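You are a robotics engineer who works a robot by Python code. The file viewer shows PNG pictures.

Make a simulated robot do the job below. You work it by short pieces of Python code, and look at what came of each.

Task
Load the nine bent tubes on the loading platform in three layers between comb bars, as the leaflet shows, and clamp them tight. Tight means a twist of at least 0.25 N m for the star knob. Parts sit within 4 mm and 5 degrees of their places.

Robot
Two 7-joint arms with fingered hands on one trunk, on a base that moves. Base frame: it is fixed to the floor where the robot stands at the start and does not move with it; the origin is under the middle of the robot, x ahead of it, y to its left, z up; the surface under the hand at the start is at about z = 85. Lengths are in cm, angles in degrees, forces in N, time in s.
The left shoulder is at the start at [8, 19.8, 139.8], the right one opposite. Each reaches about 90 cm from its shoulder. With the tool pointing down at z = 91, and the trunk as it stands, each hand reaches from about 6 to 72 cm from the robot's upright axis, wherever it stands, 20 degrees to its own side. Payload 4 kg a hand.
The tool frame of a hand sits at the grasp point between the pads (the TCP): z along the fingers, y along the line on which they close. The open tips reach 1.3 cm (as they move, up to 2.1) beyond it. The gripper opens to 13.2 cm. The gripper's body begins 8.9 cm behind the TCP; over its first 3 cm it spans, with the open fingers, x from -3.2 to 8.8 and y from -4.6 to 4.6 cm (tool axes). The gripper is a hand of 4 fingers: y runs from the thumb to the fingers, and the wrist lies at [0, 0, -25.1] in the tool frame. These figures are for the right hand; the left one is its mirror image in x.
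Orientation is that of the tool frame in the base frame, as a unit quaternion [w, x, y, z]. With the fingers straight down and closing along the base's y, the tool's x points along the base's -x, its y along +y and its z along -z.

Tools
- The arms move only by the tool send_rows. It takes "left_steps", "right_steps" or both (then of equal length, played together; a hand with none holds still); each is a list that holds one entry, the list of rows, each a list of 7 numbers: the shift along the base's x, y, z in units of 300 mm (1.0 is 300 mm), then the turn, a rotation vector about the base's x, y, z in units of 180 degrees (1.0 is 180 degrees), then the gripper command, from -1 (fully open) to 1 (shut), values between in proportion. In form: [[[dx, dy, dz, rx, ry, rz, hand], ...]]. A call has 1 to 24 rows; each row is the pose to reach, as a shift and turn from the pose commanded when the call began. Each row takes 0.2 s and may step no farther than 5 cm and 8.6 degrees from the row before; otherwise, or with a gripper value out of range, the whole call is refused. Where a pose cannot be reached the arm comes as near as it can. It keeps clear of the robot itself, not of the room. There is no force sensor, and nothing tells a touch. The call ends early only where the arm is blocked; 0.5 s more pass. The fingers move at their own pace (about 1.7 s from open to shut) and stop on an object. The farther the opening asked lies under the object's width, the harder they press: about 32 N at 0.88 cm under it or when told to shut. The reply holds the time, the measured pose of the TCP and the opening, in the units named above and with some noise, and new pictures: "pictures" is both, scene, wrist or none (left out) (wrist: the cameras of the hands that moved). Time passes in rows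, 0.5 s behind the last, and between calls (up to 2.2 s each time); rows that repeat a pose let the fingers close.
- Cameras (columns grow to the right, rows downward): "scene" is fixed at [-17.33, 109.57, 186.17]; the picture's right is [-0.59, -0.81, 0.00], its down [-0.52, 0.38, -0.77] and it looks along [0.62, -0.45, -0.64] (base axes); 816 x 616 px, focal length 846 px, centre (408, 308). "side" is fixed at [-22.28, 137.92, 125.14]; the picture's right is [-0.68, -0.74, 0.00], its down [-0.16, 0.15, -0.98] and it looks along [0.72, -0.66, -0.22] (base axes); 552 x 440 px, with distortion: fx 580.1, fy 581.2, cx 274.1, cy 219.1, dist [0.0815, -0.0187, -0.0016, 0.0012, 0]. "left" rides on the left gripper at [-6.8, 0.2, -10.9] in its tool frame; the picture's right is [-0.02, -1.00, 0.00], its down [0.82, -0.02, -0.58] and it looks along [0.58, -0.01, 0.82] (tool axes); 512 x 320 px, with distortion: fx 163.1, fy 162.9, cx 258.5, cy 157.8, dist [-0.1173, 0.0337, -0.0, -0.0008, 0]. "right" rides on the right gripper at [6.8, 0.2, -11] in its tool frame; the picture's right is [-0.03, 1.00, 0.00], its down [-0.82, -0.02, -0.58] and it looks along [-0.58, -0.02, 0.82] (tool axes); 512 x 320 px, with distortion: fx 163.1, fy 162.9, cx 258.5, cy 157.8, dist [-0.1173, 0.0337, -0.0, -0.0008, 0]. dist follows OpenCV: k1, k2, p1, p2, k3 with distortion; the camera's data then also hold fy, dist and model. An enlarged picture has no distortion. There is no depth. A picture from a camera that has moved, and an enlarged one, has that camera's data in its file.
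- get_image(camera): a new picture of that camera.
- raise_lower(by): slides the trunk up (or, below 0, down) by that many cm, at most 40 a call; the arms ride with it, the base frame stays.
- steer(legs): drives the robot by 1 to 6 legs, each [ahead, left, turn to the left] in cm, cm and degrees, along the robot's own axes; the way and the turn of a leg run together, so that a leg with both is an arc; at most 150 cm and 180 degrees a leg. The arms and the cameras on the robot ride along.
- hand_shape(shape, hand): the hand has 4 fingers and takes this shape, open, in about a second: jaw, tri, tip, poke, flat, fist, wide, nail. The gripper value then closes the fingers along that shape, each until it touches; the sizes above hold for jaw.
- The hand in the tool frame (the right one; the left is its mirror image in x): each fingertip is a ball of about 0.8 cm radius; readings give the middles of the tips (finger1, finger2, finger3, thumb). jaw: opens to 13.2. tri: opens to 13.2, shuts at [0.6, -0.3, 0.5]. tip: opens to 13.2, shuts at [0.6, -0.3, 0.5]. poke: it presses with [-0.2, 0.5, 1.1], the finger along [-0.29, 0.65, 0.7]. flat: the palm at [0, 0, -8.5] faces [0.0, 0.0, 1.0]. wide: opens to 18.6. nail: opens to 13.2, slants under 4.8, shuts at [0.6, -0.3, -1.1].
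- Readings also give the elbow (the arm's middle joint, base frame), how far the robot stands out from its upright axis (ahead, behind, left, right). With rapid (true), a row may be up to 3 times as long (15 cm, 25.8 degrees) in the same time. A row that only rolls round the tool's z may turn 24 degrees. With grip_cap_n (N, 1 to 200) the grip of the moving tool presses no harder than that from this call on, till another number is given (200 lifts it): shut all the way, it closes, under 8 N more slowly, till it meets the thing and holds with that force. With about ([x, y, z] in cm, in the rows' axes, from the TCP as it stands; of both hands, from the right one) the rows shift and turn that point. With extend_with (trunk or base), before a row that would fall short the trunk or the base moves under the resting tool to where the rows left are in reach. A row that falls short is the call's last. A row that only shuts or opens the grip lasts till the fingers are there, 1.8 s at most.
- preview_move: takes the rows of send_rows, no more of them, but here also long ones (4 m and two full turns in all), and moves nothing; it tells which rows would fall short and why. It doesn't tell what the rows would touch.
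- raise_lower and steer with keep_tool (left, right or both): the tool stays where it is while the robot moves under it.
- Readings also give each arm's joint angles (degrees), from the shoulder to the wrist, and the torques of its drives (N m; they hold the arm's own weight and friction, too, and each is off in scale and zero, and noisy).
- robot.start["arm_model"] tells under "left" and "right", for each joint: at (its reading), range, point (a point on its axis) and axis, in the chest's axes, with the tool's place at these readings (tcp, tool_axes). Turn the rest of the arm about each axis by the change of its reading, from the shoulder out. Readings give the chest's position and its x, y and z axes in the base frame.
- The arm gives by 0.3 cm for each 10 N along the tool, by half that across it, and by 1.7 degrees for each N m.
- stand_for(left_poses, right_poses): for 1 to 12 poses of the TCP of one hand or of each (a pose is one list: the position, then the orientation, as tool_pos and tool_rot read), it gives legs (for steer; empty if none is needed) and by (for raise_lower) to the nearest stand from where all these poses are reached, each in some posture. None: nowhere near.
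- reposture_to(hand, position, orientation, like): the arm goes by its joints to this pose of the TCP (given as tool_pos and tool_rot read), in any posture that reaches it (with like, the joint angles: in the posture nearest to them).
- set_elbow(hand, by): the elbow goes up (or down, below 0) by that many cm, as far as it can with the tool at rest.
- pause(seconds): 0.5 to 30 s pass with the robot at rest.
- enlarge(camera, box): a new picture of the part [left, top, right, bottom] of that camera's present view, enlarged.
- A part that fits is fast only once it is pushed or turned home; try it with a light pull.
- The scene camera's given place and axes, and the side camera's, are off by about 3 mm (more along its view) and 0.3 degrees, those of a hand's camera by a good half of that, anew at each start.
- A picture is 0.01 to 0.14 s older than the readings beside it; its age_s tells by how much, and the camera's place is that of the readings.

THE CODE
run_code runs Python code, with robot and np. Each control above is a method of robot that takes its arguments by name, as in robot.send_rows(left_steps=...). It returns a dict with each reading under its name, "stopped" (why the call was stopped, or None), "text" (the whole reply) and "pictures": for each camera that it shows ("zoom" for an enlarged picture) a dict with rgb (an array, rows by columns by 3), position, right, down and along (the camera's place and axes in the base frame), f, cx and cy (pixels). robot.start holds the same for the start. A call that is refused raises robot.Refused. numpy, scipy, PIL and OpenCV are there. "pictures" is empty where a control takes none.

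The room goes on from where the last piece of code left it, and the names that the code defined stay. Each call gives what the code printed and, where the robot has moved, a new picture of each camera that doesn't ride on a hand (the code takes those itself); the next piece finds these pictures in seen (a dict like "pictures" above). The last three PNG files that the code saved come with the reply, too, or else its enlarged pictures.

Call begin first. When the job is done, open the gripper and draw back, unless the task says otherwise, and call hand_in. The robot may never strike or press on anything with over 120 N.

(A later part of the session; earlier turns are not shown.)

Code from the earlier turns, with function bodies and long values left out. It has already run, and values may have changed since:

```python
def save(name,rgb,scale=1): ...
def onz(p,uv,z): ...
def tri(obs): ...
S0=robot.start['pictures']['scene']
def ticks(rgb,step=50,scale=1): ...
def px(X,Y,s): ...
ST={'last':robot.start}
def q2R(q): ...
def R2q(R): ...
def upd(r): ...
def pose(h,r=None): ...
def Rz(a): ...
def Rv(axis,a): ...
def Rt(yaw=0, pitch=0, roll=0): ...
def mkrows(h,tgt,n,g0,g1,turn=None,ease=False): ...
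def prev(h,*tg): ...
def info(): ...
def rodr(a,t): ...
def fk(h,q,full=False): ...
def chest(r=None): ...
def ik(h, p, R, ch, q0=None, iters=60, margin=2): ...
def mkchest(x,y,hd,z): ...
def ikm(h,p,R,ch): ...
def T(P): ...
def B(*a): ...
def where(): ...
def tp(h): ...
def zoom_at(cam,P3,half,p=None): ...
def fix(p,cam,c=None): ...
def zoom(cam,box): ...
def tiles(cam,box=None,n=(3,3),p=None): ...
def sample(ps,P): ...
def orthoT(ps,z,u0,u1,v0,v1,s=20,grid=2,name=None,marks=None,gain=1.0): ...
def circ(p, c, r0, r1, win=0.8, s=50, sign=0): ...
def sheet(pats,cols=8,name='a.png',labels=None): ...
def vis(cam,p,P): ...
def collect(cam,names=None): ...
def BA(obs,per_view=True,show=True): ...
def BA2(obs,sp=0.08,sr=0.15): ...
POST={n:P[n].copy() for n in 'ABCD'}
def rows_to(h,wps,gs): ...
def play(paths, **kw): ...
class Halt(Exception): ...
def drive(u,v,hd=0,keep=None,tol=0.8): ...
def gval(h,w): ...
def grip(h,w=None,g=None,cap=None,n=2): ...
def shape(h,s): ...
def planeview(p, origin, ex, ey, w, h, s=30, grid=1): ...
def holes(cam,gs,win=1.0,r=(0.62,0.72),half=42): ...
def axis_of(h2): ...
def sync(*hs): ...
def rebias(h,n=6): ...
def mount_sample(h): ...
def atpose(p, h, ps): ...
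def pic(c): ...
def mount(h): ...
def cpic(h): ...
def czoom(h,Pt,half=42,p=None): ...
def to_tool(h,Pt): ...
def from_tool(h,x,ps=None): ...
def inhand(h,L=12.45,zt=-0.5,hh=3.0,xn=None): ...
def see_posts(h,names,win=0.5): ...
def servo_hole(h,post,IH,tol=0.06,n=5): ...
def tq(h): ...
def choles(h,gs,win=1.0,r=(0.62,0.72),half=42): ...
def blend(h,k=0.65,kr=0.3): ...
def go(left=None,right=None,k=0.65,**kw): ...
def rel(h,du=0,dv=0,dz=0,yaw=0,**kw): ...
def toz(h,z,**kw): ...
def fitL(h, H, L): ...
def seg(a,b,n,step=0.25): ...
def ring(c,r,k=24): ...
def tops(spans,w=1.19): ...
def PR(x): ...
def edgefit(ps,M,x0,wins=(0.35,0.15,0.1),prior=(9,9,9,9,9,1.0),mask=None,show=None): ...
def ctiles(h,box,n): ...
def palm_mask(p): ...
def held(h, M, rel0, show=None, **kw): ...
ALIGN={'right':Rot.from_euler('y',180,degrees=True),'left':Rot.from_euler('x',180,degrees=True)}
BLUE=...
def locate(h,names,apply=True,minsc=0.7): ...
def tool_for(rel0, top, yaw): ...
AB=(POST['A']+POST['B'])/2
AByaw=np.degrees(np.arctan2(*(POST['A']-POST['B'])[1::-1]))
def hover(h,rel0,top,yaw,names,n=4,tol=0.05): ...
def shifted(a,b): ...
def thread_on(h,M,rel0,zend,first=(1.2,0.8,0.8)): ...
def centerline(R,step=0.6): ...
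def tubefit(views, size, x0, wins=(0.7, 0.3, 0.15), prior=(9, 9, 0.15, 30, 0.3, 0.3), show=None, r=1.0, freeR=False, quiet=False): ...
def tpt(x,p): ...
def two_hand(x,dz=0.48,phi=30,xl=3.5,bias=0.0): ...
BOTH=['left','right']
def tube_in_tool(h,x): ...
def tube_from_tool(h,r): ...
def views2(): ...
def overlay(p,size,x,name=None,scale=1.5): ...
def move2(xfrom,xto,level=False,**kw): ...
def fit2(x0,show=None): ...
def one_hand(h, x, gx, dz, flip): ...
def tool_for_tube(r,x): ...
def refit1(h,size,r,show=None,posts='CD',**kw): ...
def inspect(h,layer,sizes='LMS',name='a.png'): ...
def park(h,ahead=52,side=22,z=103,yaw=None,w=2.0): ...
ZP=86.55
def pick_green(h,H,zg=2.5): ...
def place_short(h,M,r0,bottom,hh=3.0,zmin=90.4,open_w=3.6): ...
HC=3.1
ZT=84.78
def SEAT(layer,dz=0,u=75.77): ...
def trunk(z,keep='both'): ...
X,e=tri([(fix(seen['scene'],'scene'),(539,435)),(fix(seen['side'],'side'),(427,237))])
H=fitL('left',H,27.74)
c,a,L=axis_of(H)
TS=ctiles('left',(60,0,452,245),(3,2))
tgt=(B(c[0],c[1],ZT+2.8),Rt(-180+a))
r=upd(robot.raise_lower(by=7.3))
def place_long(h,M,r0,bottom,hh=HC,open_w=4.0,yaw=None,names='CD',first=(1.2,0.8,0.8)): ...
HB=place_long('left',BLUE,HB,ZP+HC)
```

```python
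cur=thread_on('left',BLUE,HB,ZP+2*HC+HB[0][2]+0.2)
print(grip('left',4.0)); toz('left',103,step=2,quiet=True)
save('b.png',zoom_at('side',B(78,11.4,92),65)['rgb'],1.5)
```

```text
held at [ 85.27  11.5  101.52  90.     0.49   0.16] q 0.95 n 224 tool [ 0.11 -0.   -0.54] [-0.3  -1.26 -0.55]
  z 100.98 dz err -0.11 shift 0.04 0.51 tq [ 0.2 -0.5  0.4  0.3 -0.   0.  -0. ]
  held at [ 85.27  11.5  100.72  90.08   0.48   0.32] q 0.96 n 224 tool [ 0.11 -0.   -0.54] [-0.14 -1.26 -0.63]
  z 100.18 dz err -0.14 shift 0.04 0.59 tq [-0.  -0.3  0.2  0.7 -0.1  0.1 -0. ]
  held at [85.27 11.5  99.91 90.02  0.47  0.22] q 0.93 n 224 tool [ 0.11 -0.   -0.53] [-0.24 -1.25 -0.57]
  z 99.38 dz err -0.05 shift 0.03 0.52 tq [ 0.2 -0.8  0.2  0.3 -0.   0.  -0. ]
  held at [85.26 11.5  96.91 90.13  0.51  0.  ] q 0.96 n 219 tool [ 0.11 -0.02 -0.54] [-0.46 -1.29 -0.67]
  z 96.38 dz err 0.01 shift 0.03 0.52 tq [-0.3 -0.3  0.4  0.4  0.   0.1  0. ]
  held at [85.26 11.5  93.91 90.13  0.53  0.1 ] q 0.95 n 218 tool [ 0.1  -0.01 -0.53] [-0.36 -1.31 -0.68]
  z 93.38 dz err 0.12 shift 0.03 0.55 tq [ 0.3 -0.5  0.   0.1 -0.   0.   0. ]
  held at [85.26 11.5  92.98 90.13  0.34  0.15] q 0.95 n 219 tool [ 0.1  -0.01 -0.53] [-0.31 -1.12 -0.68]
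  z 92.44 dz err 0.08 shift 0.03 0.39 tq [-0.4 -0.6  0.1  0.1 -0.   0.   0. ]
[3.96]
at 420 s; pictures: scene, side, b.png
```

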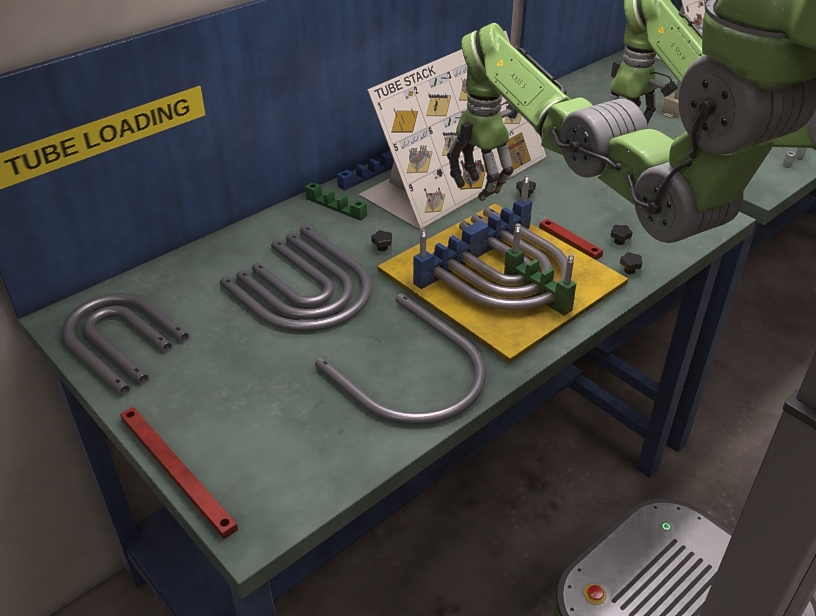

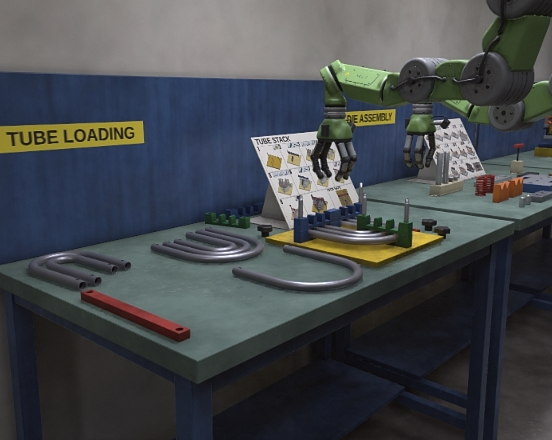

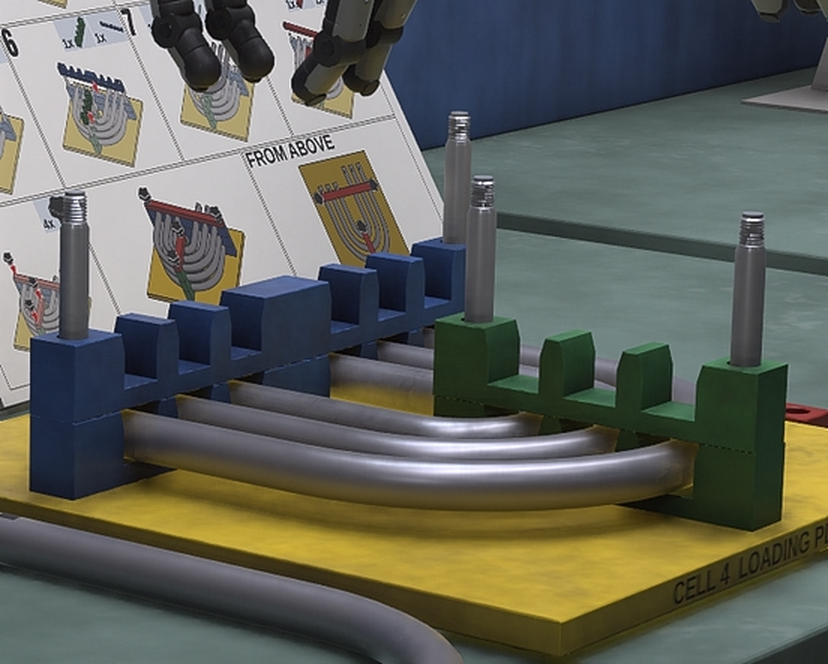

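```python
def large_pick(x0,phi):
    go(right=(B(x0[0]-5,x0[1]-14,101),Rt(-phi)),left=(B(x0[0]-1,x0[1]+10,102),Rt(-180)),gl=gval('left',3.2),gr=gval('right',3.2),quiet=True)
    V1=ctiles('left',(40,0,440,230),(3,2)); x=tubefit(V1,'L',x0,wins=(1.0,0.5,0.25,0.15)); x[2]=ZT+1; x[4:]=0
    go(**two_hand(x,8,phi),quiet=True); go(**two_hand(x,3.2,phi),step=1.5,quiet=True)
    V1=ctiles('left',(130,0,390,200),(2,2)); V2=ctiles('right',(130,0,390,200),(2,2))
    xl=tubefit(V1,'L',x,prior=(0.05,9,0.05,0.3,0.1,0.1)); xr=tubefit(V2,'L',x,prior=(9,9,0.05,0.3,0.1,0.1))
    for y in (xl,xr): y[2:]=x[2:]
    if max(np.abs(xl-x)[:2].max(),np.abs(xr-x)[:2].max())>0.45: raise Halt('tube moved')
    go(left=two_hand(xl,0.62,phi)['left'],right=two_hand(xr,0.62,phi)['right'],step=0.8)
    print(ST['last']['left_fingertips'],ST['last']['right_fingertips'])
    print(grip(BOTH,g=1,cap=30))
    rel(BOTH,dz=3.5,step=0.7,k=0,quiet=True)
    VV=[ctiles('left',(0,0,340,230),(3,2)),ctiles('right',(200,0,440,245),(2,2))]
    xh=x+[0,0,3.5,0,0,0]; sd=zoom_at('side',B(xh[:3]),90)
    xh=tubefit(VV+[[sd]],'L',xh,prior=(9,9,9,30,30,30)); overlay(sd,'L',xh,'a.png')
    return xh
go(left=(B(79,22,103),Rt(-180)),quiet=True)
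drive(16,34)
xh=large_pick(np.array([69.3,41.3,ZT+1,0.1,0,0]),38)
```

```text
robot at [15.756 33.208  0.05 ] chest z 142.76
  tube L [69.09 41.51 85.67 -0.03 -0.03 -0.02] q 0.93 n 205
  tube L [69.22 41.5  86.01 -0.04 -0.01 -0.  ] q 0.89 n 119
  tube L [69.18 41.41 85.82 -0.01 -0.    0.01] q 0.88 n 144
L at [72.79 52.17 86.58] err [ 0.07 -0.13  0.18] [0.1 0.1 0.1] w 3.17 J [-0.7, 14.3, 32.3, 38.2, 31.8, -102.4, -57.2]
R at [62.61 33.09 86.51] err [-0.01  0.07  0.11] [-0.2  0.1 -0.1] w 3.14 J [-27.2, 8.1, 16.6, 69.7, 141.1, 115.9, 116.6]
[[-1.78, 2.43, 0.5], [1.8, 2.4, 0.47], [1.74, -2.4, 0.54], [-1.8, -2.42, 0.52]] [[1.73, 2.46, 0.51], [-1.8, 2.39, 0.43], [-1.77, -2.4, 0.44], [1.89, -2.39, 0.5]]
[1.52, 1.68]
  tube L [69.26 41.34 89.39 -0.06 -0.32 -0.16] q 0.86 n 430
at 439 s; pictures: scene, side, a.png
```

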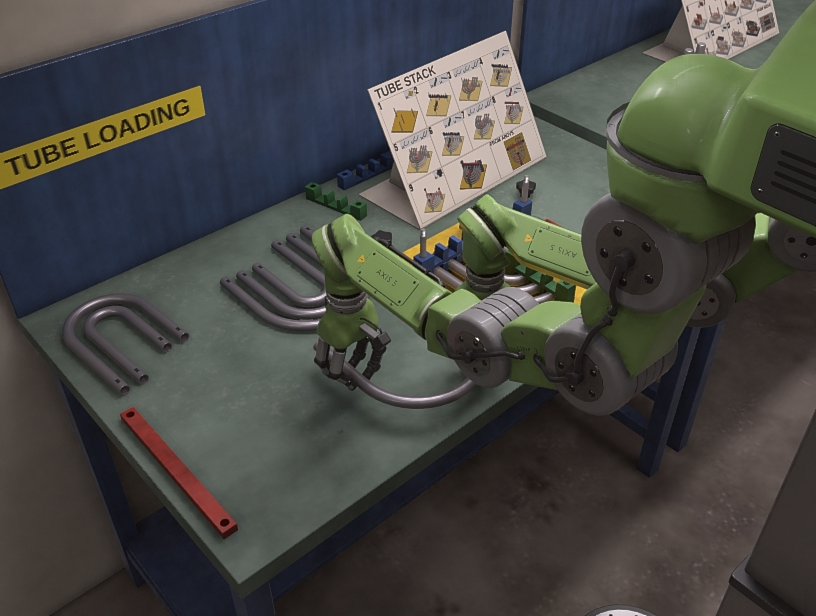

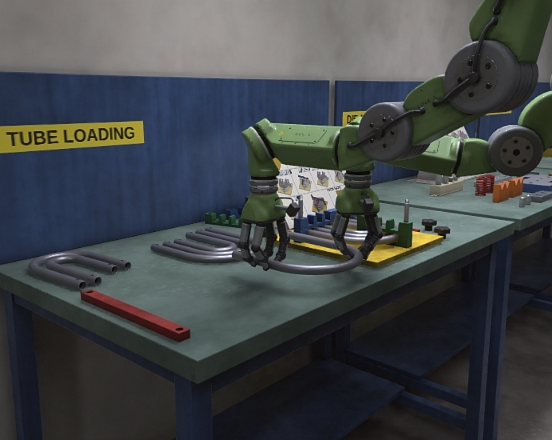

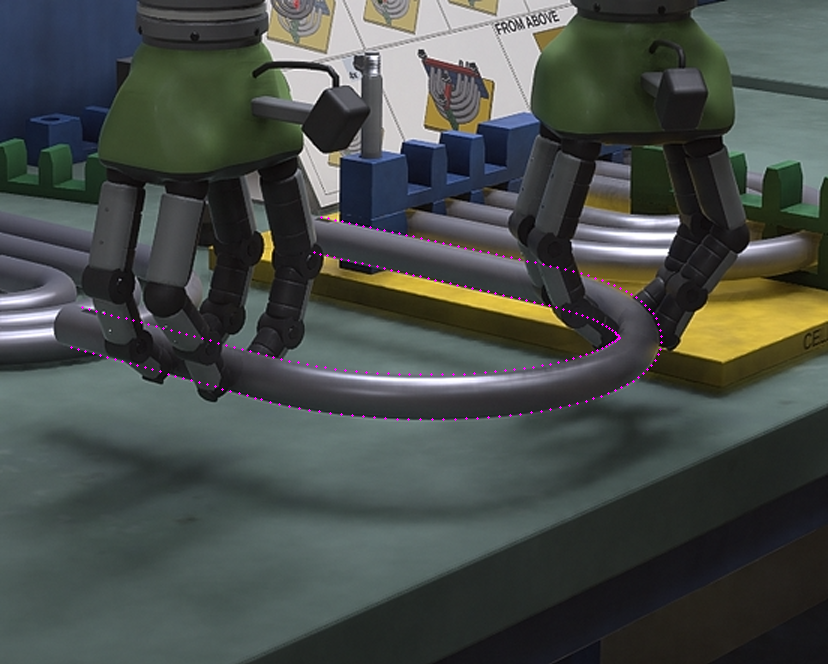

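```python
def large_carry(xh,layer):
    dz=101.4-xh[2]; rel(BOTH,dz=dz,step=1.5,k=0,quiet=True); xh=xh+[0,0,dz,0,0,0]
    TT={h:tube_in_tool(h,xh) for h in BOTH}
    w=where(); drive(w[0]+75.8-xh[0],w[1]+11.43-xh[1])
    x0=(tube_from_tool('left',TT['left'])+tube_from_tool('right',TT['right']))/2; print('  expected',np.round(x0,2))
    x=fit2(x0,'a.png')
    x1=SEAT(layer); x1[2]=x[2]; move2(x,x1,step=1,quiet=True)
    TT={h:tube_in_tool(h,x1) for h in BOTH}
    move2(x1,SEAT(layer,2.6),step=1.2)
    est=[np.r_[T(pose(h)[0]+pose(h)[1].apply(TT[h][0]))] for h in BOTH]; print('  by readings',np.round(est,2))
    return fit2(SEAT(layer,2.6),'b.png'),np.mean(est,0)
x,est=large_carry(xh,1)
```

```text
robot at [22.275  4.421  0.25 ] chest z 143.38
  expected [ 75.65  12.36 101.23   0.06  -0.37  -0.09]
  locate ['C'] [-0.    0.03 -0.02  0.01 -0.   -0.  ] res 0.001
  locate ['C'] [ 0.11  0.09  0.07  0.02 -0.02 -0.  ] res 0.005
  tube L [ 75.64  12.45 101.4    0.14  -0.28   0.41] q 0.86 n 630
L at [79.2  22.34 94.96] err [-0.16  0.02  0.27] [-0.1  0.   0.1] w 1.51 J [-1.7, 7.7, 48.5, 40.5, 40.5, -119.1, -48.0]
R at [69.05  3.22 94.77] err [-0.16  0.15  0.27] [-0.1  0.1 -0.1] w 1.67 J [-25.9, 1.8, 31.8, 73.7, 128.5, 136.6, 102.4]
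  by readings [[75.64 11.44 94.44]
 [75.62 11.57 94.39]]
  locate ['C'] [ 0.01 -0.08  0.09 -0.02  0.01  0.01] res 0.004
  locate ['C'] [ 0.08  0.25  0.19  0.02 -0.02  0.01] res 0.011
  tube L [75.86 11.45 94.28 -0.58  0.01  0.13] q 0.60 n 627
at 447 s; pictures: scene, side, a.png, b.png
```

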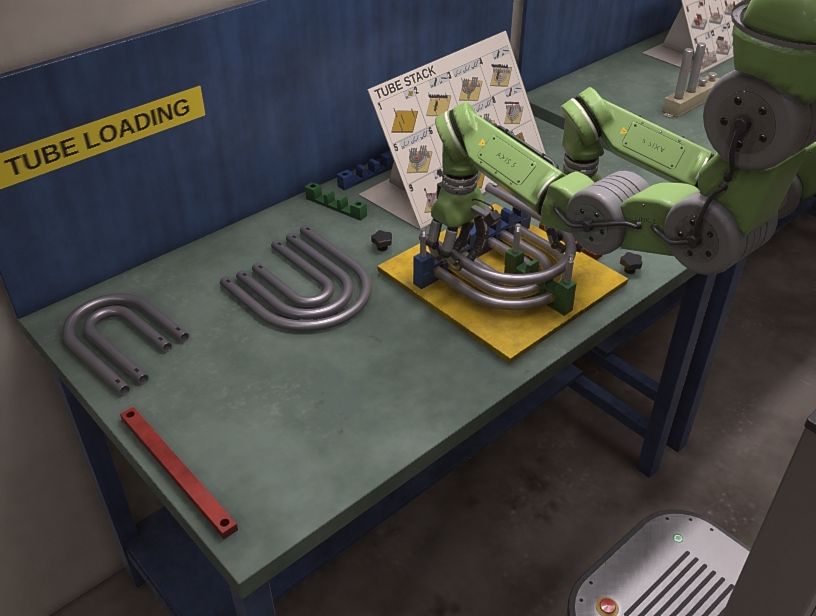

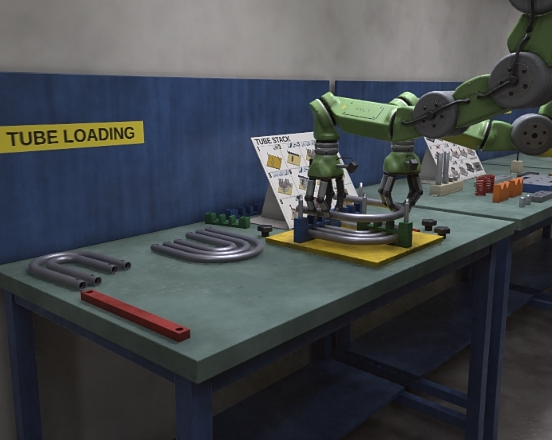

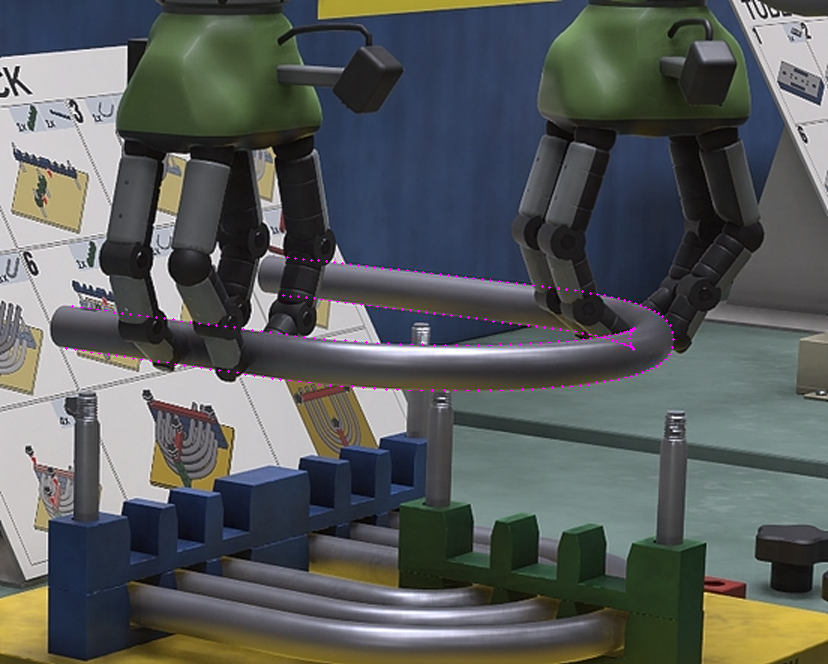

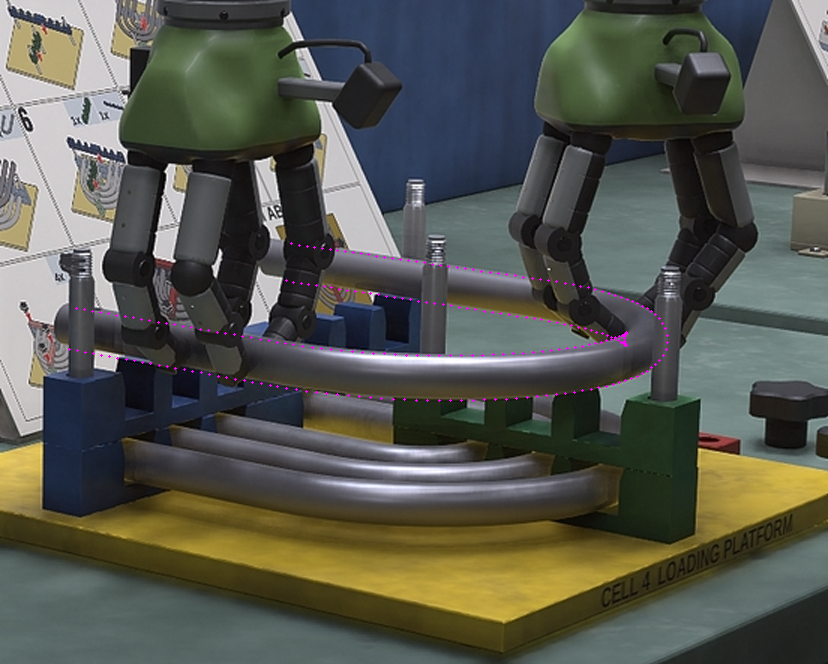

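```python
def large_seat(x,est,layer):
    m=(x[:3]+est)/2; s=SEAT(layer)
    rel(BOTH,s[0]-m[0],s[1]-m[1],-1.0,step=0.5,k=0,quiet=True)
    tl0,tr0=tq('left'),tq('right')
    rel(BOTH,0,0,s[2]+0.12-(m[2]-1.0),step=0.4,k=0)
    print(tq('left')-tl0,tq('right')-tr0)
    if max(abs(tq('left')-tl0)[1:3].max(),abs(tq('right')-tr0)[1:3].max())>5: raise Halt('resistance')
    print(grip(BOTH,3.2)); toz(BOTH,103,step=2,quiet=True)
    save('a.png',zoom_at('side',B(78,11.4,s[2]),65)['rgb'],1.5)
large_seat(x,est,1)
```

```text
L at [79.42 22.46 92.3 ] err [0.02 0.28 0.19] [-0.1 -0.   0.1] w 1.51 J [-1.7, 9.3, 43.9, 39.8, 37.5, -113.6, -50.9]
R at [69.23  3.19 92.2 ] err [-0.1  -0.08  0.19] [-0.1  0.1  0. ] w 1.67 J [-25.8, 3.2, 27.2, 73.2, 133.1, 129.8, 106.8]
[ 0.37  0.53 -0.55 -0.16 -0.05 -0.1  -0.02] [-0.47  0.35 -0.21 -0.07  0.05 -0.03  0.01]
[3.28, 3.34]
R at [ 68.89   3.19 103.  ] err [-0.44 -0.08  0.1 ] [-0.2 -0.   0. ] w 3.34 J [-25.9, -4.3, 53.6, 66.5, 113.5, 155.4, 87.3]
at 454 s; pictures: scene, side, a.png
```

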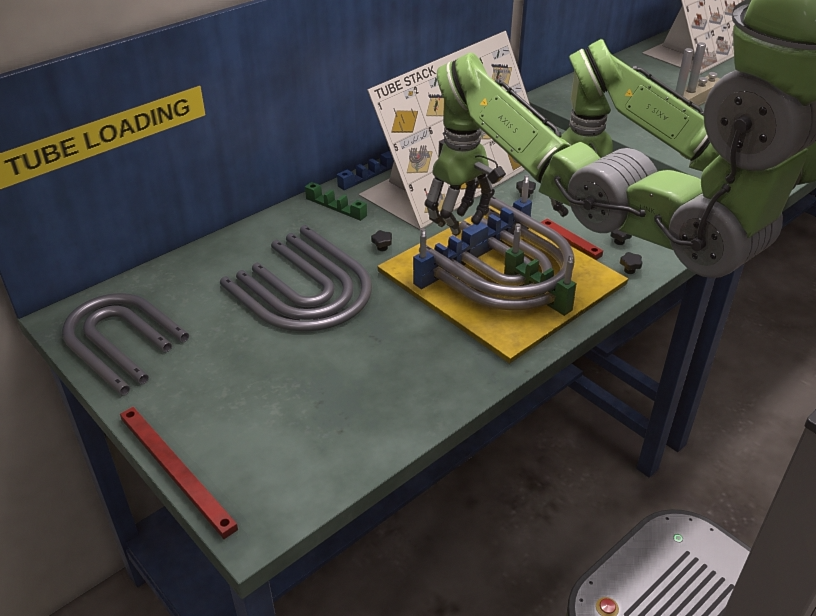

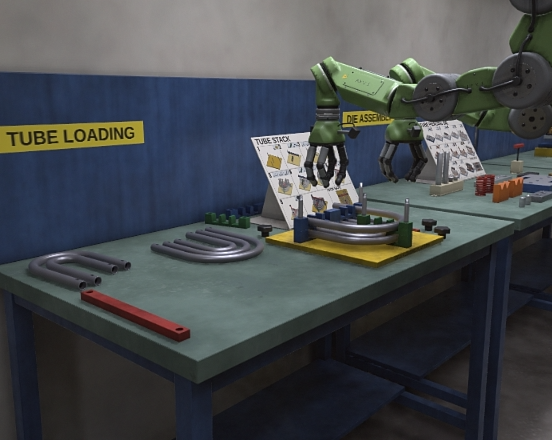

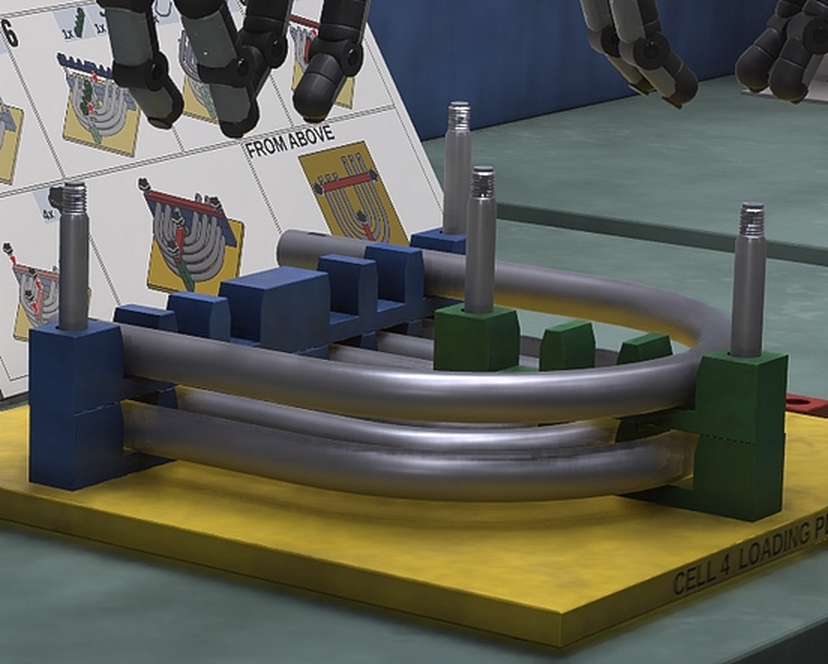

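```python
park('right',ahead=50,side=20,z=102.5); go(left=(B(76,26,102.5),Rt(-180)),quiet=True)
drive(22,45); drive(50,45)
shape('left','wide')
go(left=(B(106,73,99),Rt(-180)))
V1=ctiles('left',(90,0,430,240),(3,2))
orthoT(V1,ZT+1,92,128,58,88,s=22,grid=2,name='a.png')
xm=tubefit(V1,'M',[113.6,73.3,ZT+1,180,0,0],wins=(1.4,0.8,0.4,0.2,0.15),show='b.png')
```

```text
robot at [21.885 44.964  0.55 ] chest z 143.26
robot at [49.998 44.977  0.05 ] chest z 143.26
L at [106.08  72.99  99.2 ] err [ 0.08 -0.01  0.2 ] [-0.  -0.1  0.1] w 18.6 J [9.7, 5.9, 55.4, 40.6, 45.3, -127.3, -54.4]
  tube M [114.76  74.33  85.74 184.18   0.02   0.  ] q 0.97 n 172
at 466 s; pictures: scene, side, a.png, b.png
```

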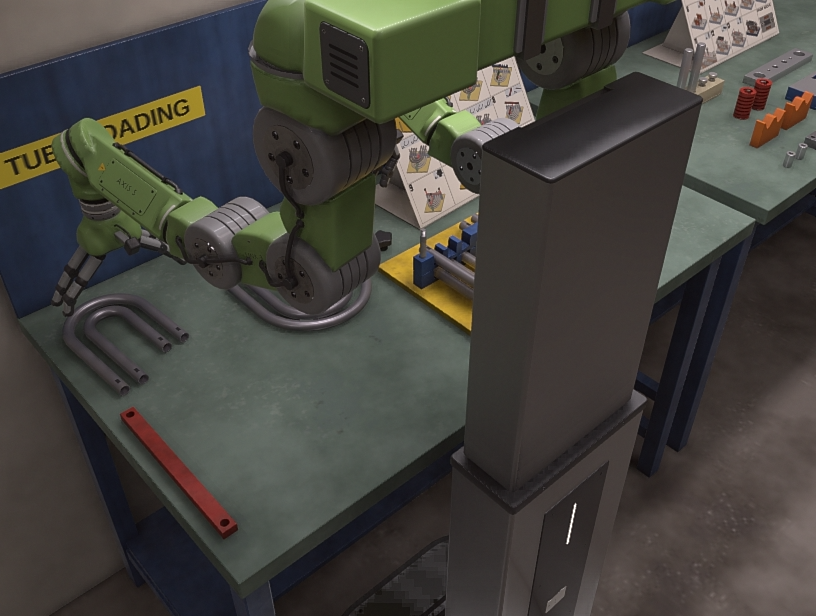

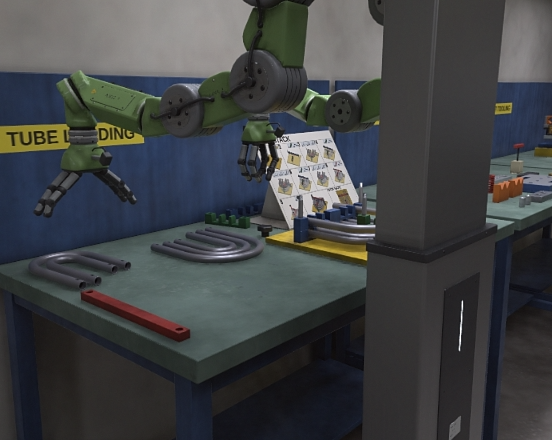

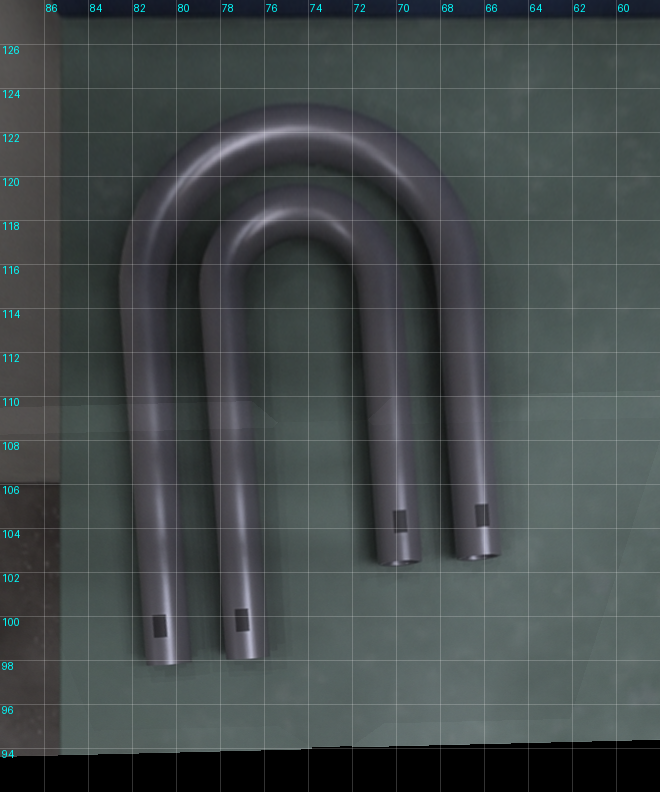

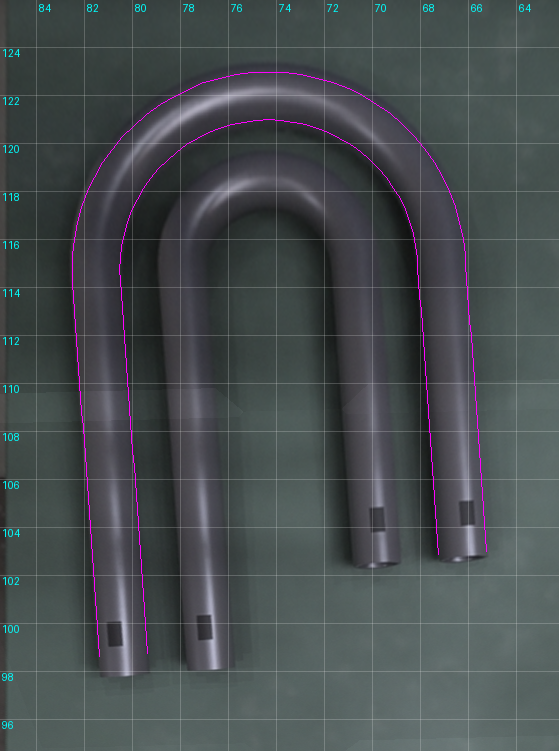

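```python
GP={'M':dict(open=17.6,dz=-0.42,cap=30,rel=17.0,h=0.65,shape='wide'),'S':dict(open=11.0,dz=0.75,cap=25,rel=9.8,h=0.72,shape='jaw')}
def one_pick(h,size,x,gx,flip=True):
    g=GP[size]; x=x.copy(); x[2]=ZT+1.02; x[4:]=0
    grip(h,g['open'],n=3)
    go(**{h:one_hand(h,x,gx,3.4,flip)},step=2,quiet=True)
    y=tubefit(ctiles(h,(90,0,430,240),(3,2)),size,x); y[2]=x[2]; y[4:]=0
    if np.abs(y-x)[:2].max()>0.45: raise Halt('tube moved')
    go(**{h:one_hand(h,y,gx,g['dz'],flip)},step=0.8)
    print(grip(h,g=1,cap=g['cap'],n=3),ST['last'][h+'_fingertips'])
    rel(h,dz=3,step=0.7,quiet=True)
    r,xh=refit1(h,size,tube_in_tool(h,y+[0,0,2.85,0,0,0]),posts='')
    return r
TM=one_pick('left','M',xm,3.0)
go(left=(B(104,68,96),Rt(-176)),step=2,quiet=True)
go(left=(B(100,64,99),Rt(-90)),ang=5,quiet=True)
go(left=(B(100,62,101.6),Rt(0)),ang=5)
TM2,xh=refit1('left','M',TM,posts='')
save('a.png',pic('left')['rgb'],2)
```

```text
tube M [114.83  74.38  85.73 184.38  -0.01   0.01] q 0.96 n 162
L at [111.84  74.08  85.41] err [ 0.01 -0.08  0.03] [0.  0.2 0.4] w 17.56 J [9.8, 41.8, 9.8, 21.3, 25.2, -86.7, -70.0]
[16.05] [[-1.77, 8.68, -0.25], [1.85, 8.69, -0.37], [1.83, -8.66, -0.24], [-1.92, -8.69, -0.27]]
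  tube M [ 114.94   74.35   88.61 -175.81   -0.41    0.27] q 0.98 n 159
  in tool [ 3.16 -0.01 -0.24] moved [0.13 0.53]
L at [ 99.97  61.85 101.55] err [-0.03 -0.15 -0.05] [ 0.2  0.1 -0.4] w 15.48 J [-4.1, -19.7, 92.9, 28.3, 44.6, -126.7, 138.4]
  tube M [ 96.93  61.91 101.72  -0.4   -0.61   0.57] q 0.92 n 158
  in tool [ 3.05  0.   -0.15] moved [0.13 0.46]
at 487 s; pictures: scene, side, a.png
```

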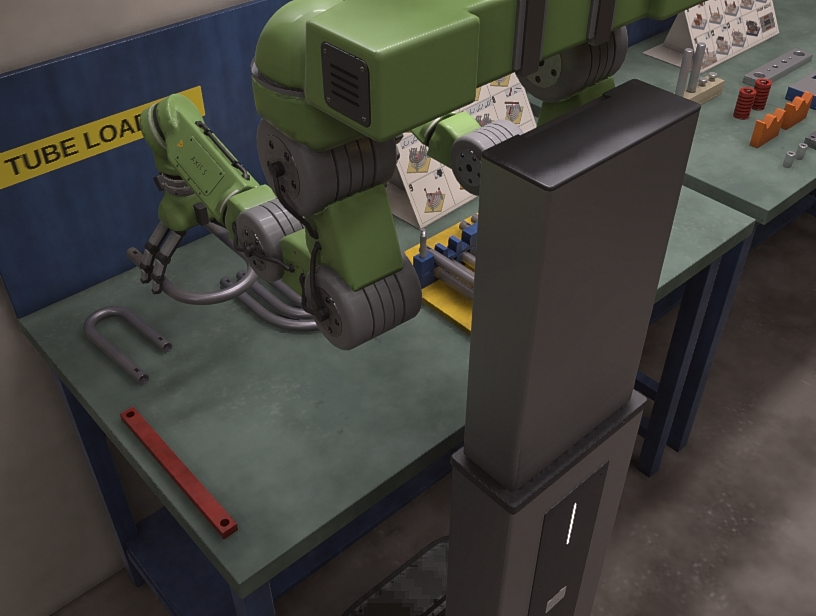

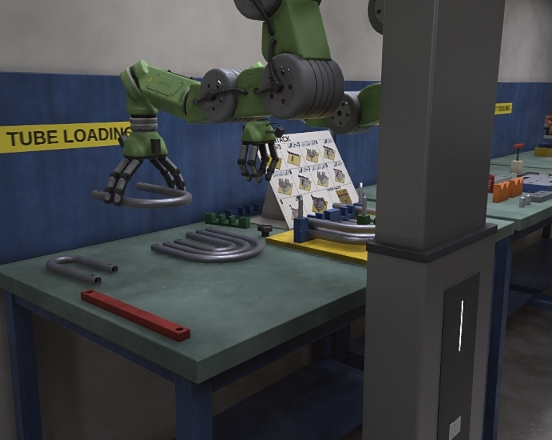

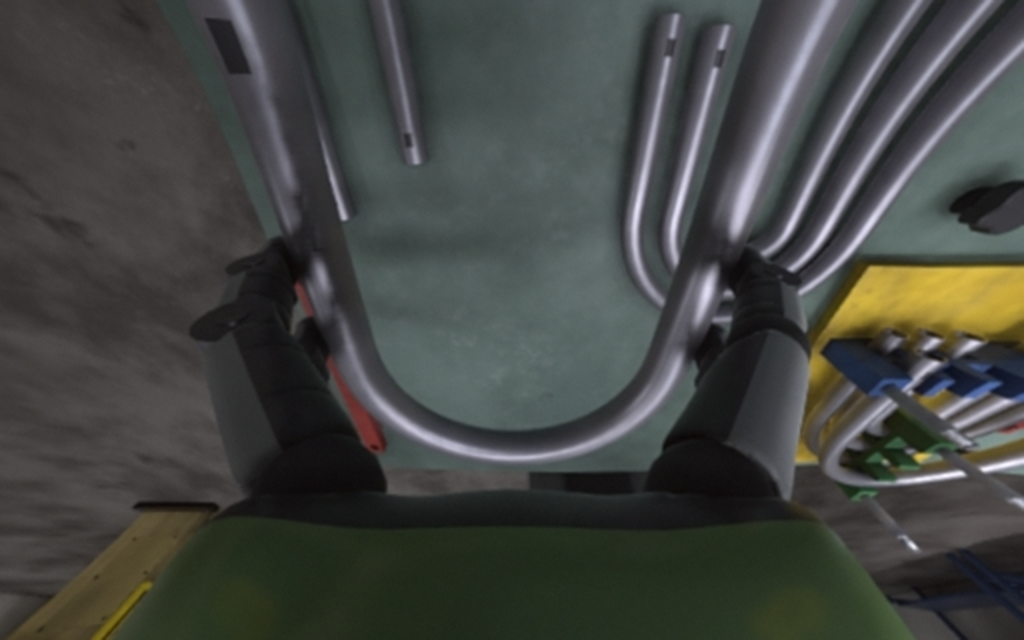

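```python
def one_place(h,size,r,layer,u=75.77,posts='ABCD'):
    g=GP[size]; x1=SEAT(layer,0,u); x1[2]=101.3
    go(**{h:tool_for_tube(r,x1)},step=2.2,quiet=True)
    r2,xh=refit1(h,size,r,posts=posts)
    if shifted(r,r2)[0]>0.4: raise Halt('tube slips')
    ra=((r[0]+r2[0])/2,r[1])
    go(**{h:tool_for_tube(ra,SEAT(layer,2.8,u))},step=1.2,hold=2)
    tq0=tq(h)
    go(**{h:tool_for_tube(ra,SEAT(layer,g['h'],u))},step=0.5,k=0); print(tq(h)-tq0)
    if abs(tq(h)-tq0)[1:3].max()>4: raise Halt('resistance')
    print(grip(h,g['rel'],n=3))
    rel(h,dz=3,step=0.8,quiet=True); toz(h,102.3,step=2,quiet=True)
    save('b.png',zoom_at('side',B(78,11.4,SEAT(layer)[2]),65)['rgb'],1.5)
drive(26,45); drive(26,3)
one_place('left','M',((TM[0]+TM2[0])/2,TM2[1]),1,posts='ABC')
inspect('left',1,'LM');
```

```text
robot at [26.012 45.221 -0.25 ] chest z 141.63
robot at [25.969  2.481 -0.15 ] chest z 141.55
L at [ 78.76  11.15 101.37] err [-0.11 -0.29  0.3 ] [ 0.1 -0.2 -0.1] w 15.46 J [-13.0, -6.4, 85.8, 20.7, 44.2, -124.6, 147.2]
  locate ['A', 'B', 'C'] [ 0.1  -0.01  0.14 -0.01 -0.05  0.04] res 0.009
  tube M [ 75.88  11.25 101.56   0.06  -0.23   0.05] q 0.92 n 158
  in tool [ 3.02  0.02 -0.13] moved [0.11 0.14]
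L at [78.81 11.34 94.14] err [-0.02 -0.1  -0.01] [ 0.1 -0.2 -0.1] w 15.46 J [-12.7, -5.5, 75.0, 22.6, 37.4, -112.6, 140.1]
L at [78.8  11.44 92.06] err [-0.03  0.01  0.06] [ 0.1 -0.  -0.1] w 15.46 J [-12.6, -4.6, 71.5, 22.6, 35.6, -109.0, 138.2]
[-1.02 -0.05 -0.87 -0.03 -0.08  0.04  0.02]
[16.59]
  locate ['A', 'B', 'C', 'D'] [ 0.07  0.02  0.06  0.02 -0.    0.08] res 0.006
  tube L [75.74 11.57 91.63 -0.07 -0.2   0.27] q 0.80 n 202
  tube M [76.05 11.45 91.81  0.24  0.15  0.21] q 0.79 n 168
at 504 s; pictures: scene, side, b.png, a.png
```

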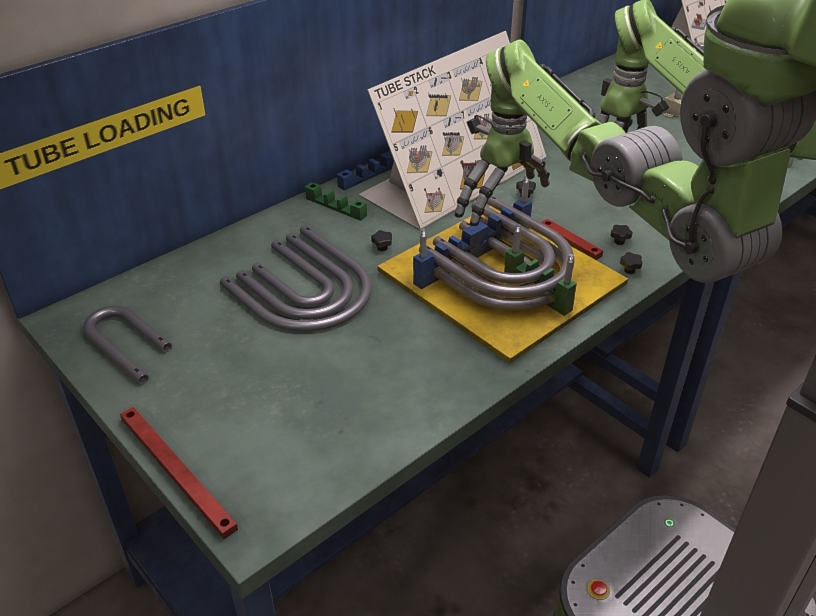

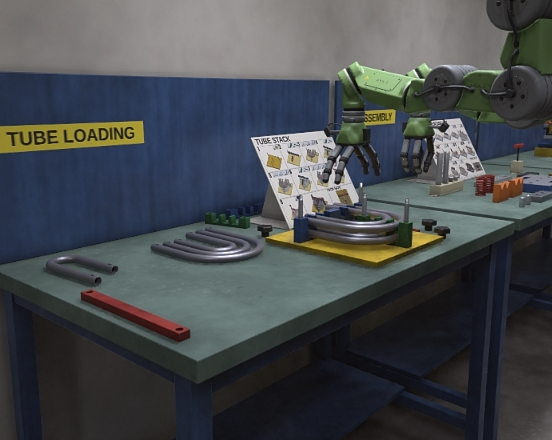

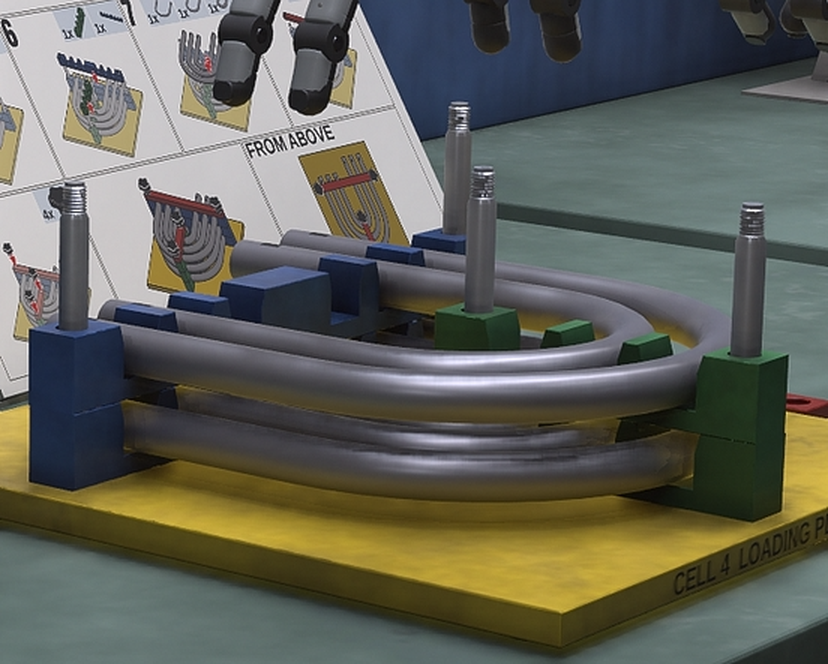

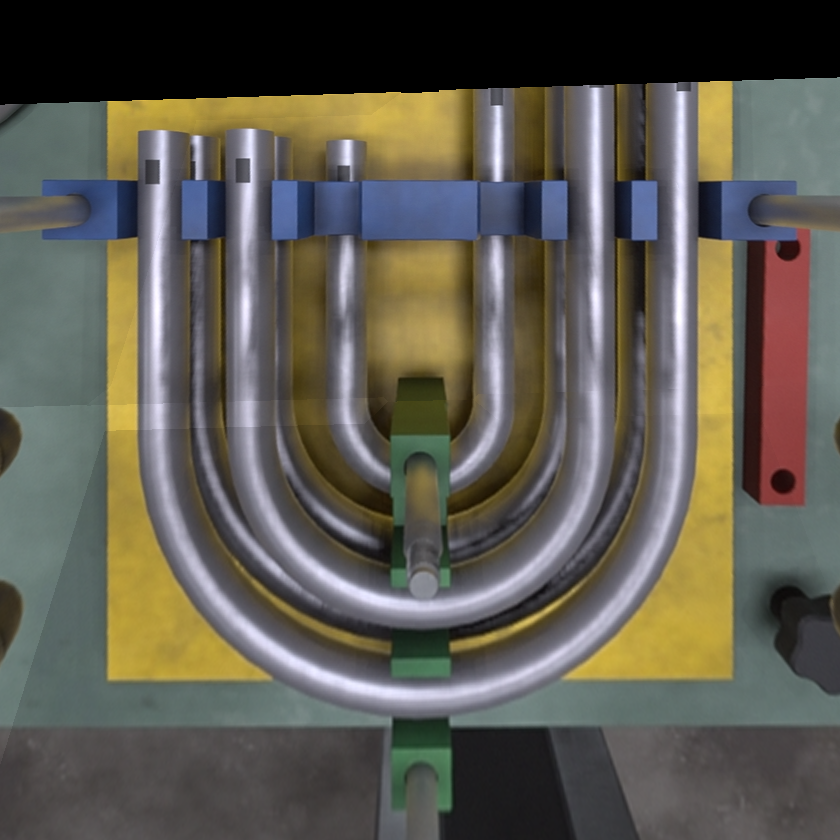

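```python
shape('left','jaw')
go(left=(B(78,20,102.3),Rt(-90)),quiet=True); go(left=(B(78,23,102.3),Rt(-176)),quiet=True,gl=gval('left',11))
drive(26,45); drive(50,45)
go(left=(B(107,74,97),Rt(-176)),quiet=True)
xs=tubefit(ctiles('left',(130,0,390,240),(2,2)),'S',[114.85,74.35,ZT+1,184.3,0,0])
TM=one_pick('left','S',xs,4.3)
go(left=(B(104,68,96),Rt(-176)),step=2,quiet=True)
go(left=(B(100,64,99),Rt(-90)),ang=5,quiet=True)
go(left=(B(100,62,102.3),Rt(0)),ang=5,quiet=True)
TM2,xh=refit1('left','S',TM,posts='')
if shifted(TM,TM2)[0]>0.35: raise Halt('slip')
drive(26,45); drive(26,3)
one_place('left','S',((TM[0]+TM2[0])/2,TM2[1]),1,u=75.72,posts='ABC')
grip('left',g=-1)
inspect('left',1,'LMS');
```

```text
robot at [25.423 44.366  0.65 ] chest z 140.54
robot at [49.605 45.067  0.25 ] chest z 140.35
L at [106.73  73.61  97.08] err [-0.27 -0.39  0.08] [ 0.1 -0.   0.1] w 10.79 J [10.2, 11.7, 44.4, 49.4, 49.1, -133.3, -47.2]
  tube S [114.95  74.41  85.79 184.17  -0.01   0.  ] q 0.94 n 134
  tube S [114.87  74.4   85.8  184.29  -0.03  -0.  ] q 0.93 n 128
L at [110.45  74.04  86.62] err [-0.13 -0.04  0.07] [ 0.1 -0.1 -0.3] w 10.79 J [9.9, 29.2, 19.4, 37.9, 32.7, -104.1, -63.4]
[8.22] [[-1.75, 4.91, 0.5], [1.78, 5.07, 0.55], [1.78, -5.09, 0.53], [-1.76, -5.07, 0.52]]
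  tube S [ 114.86   74.45   88.64 -175.8    -0.41   -0.27] q 0.98 n 128
  in tool [ 4.42 -0.09  0.97] moved [0.06 0.51]
  tube S [ 95.61  61.93 101.31   0.02  -1.06  -0.04] q 0.97 n 128
  in tool [ 4.44 -0.08  1.06] moved [0.09 0.69]
robot at [26.153 44.926  0.65 ] chest z 140.52
robot at [25.345  3.066  0.45 ] chest z 140.48
  locate ['A', 'B', 'C'] [ 0.01  0.02 -0.01  0.    0.03 -0.01] res 0.006
  tube S [ 75.77  11.65 101.15  -0.03  -0.28   0.03] q 0.86 n 128
  in tool [ 4.4  -0.09  1.09] moved [0.08 0.28]
L at [80.1  11.51 95.11] err [-0.06 -0.   -0.2 ] [ 0.  -0.1 -0. ] w 8.26 J [-14.0, 0.7, 74.6, 16.7, 37.6, -113.5, 141.0]
L at [80.15 11.54 93.36] err [-0.    0.02  0.13] [ 0.  -0.1 -0. ] w 8.26 J [-14.0, 1.2, 71.7, 17.0, 36.0, -110.5, 139.4]
[ 0.35  0.56 -0.25 -0.03  0.07 -0.15  0.01]
[9.79]
  locate ['A', 'B', 'C', 'D'] [ 0.07  0.08 -0.08  0.01  0.02 -0.01] res 0.006
  tube L [75.5  11.39 91.59  0.15 -0.54  1.66] q 0.65 n 205
  tube M [75.55 11.42 91.78  0.31 -0.41  0.97] q 0.58 n 172
  tube S [75.91 11.43 91.86  0.16  0.39  3.17] q 0.69 n 131
at 557 s; pictures: scene, side, b.png, a.png
```

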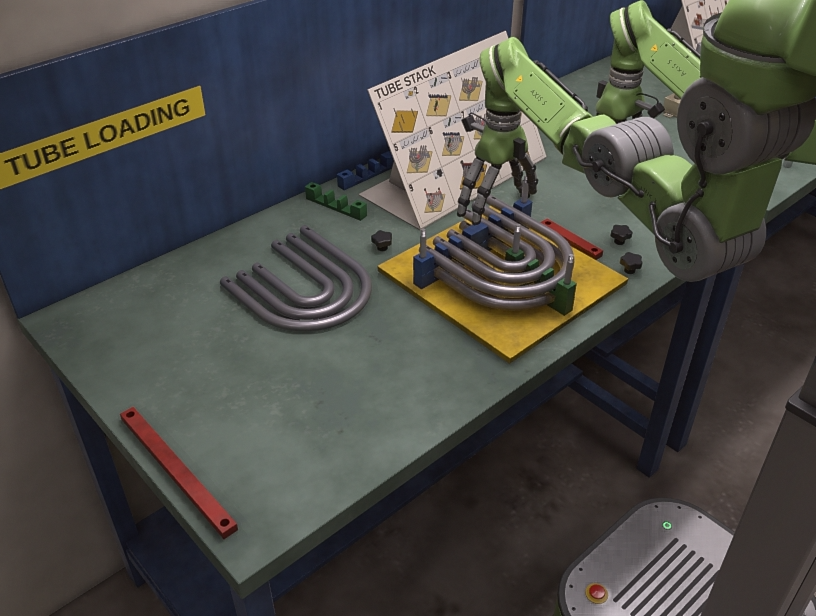

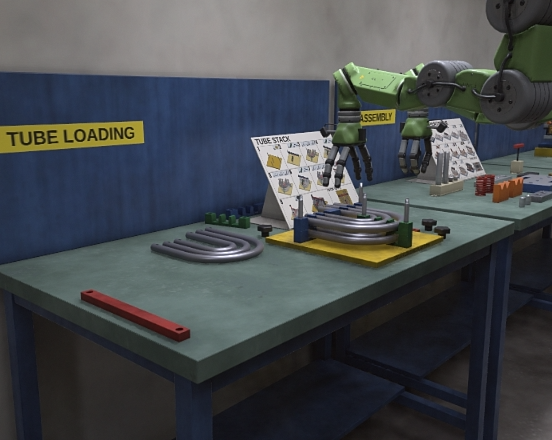

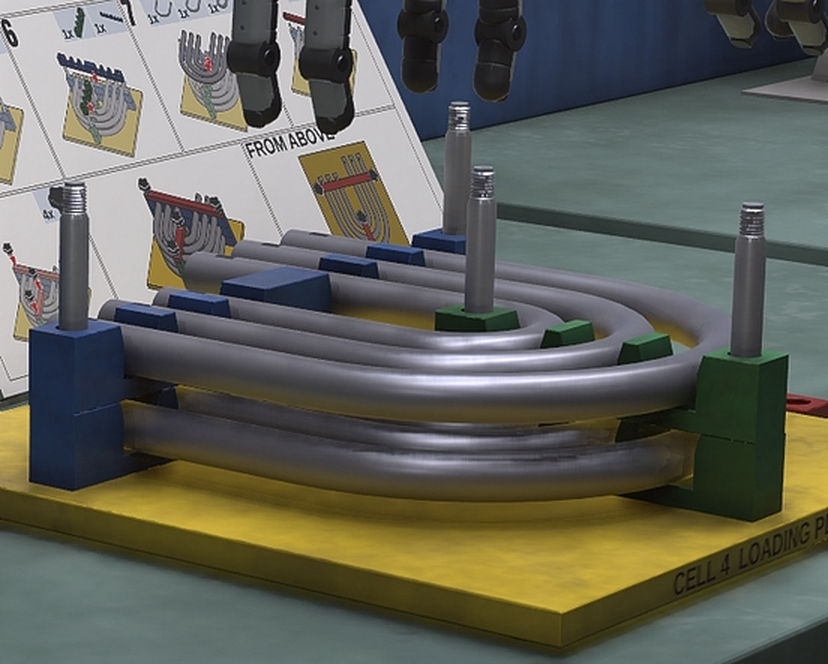

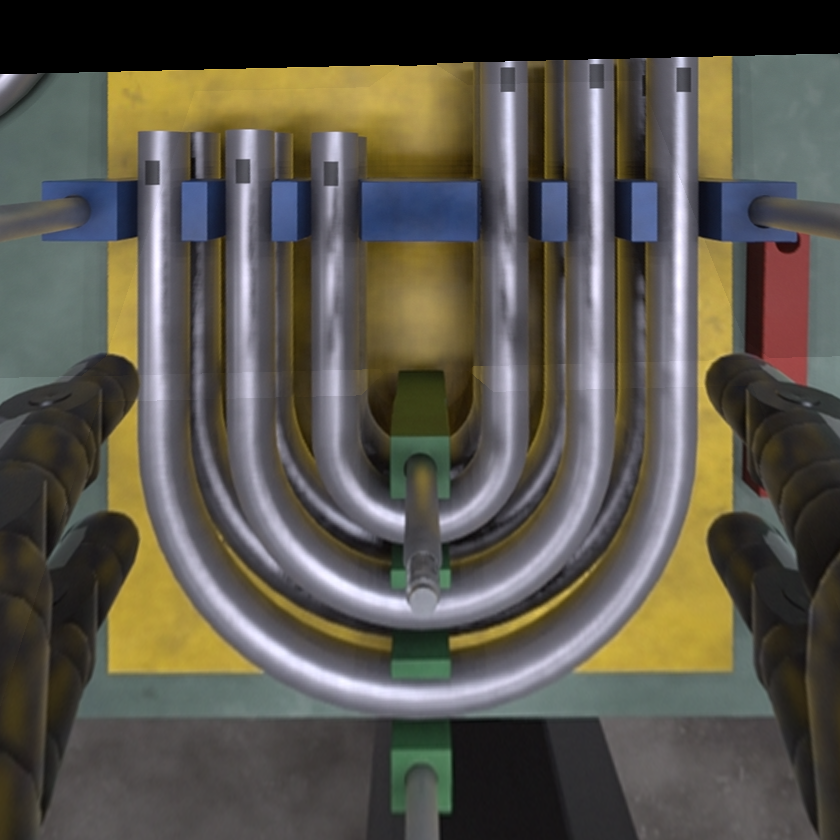

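```python
print('die set',T(onz(fix(S0,'scene'),[(668,108),(722,92)],85)))
go(left=(B(78,22,102.5),Rt(-90)),quiet=True,gl=gval('left',4.6)); go(left=(B(76,26,102.5),Rt(-170)),quiet=True)
drive(26,14)
park('right',ahead=40,side=50,z=102.5,yaw=-30)
drive(53.5,14)
print(tp('left'),tp('right'),ST['last']['chest position'])
go(left=(B(114,24,102),Rt(-168)))
TS=ctiles('left',(60,0,452,245),(3,3))
orthoT(TS,87.87,100,132,2,36,s=26,grid=2,name='a.png',gain=1.3); save('b.png',TS[0]['rgb'],2)
```

```text
die set [[ 98.123 -72.794  85.   ]
 [ 93.952 -91.326  85.   ]]
robot at [26.492 14.258  0.75 ] chest z 140.47
R at [ 66.47 -36.18 102.5 ] err [-0.02 -0.44  0.  ] [ 0.2 -0.1  0. ] w 2.01 J [44.5, -8.8, 74.7, 44.4, 124.2, 142.7, 20.1]
robot at [52.754 14.256  0.45 ] chest z 140.86
[103.249  36.921 102.4  ] [ 93.117 -36.443 102.51 ] [51.71, 18.97, 140.86]
L at [113.99  24.14 102.04] err [-0.01  0.14  0.04] [ 0.  -0.1 -0.1] w 4.55 J [-10.7, 20.8, 52.2, 30.5, 46.8, -129.8, -21.1]
at 575 s; pictures: scene, side, a.png, b.png
```

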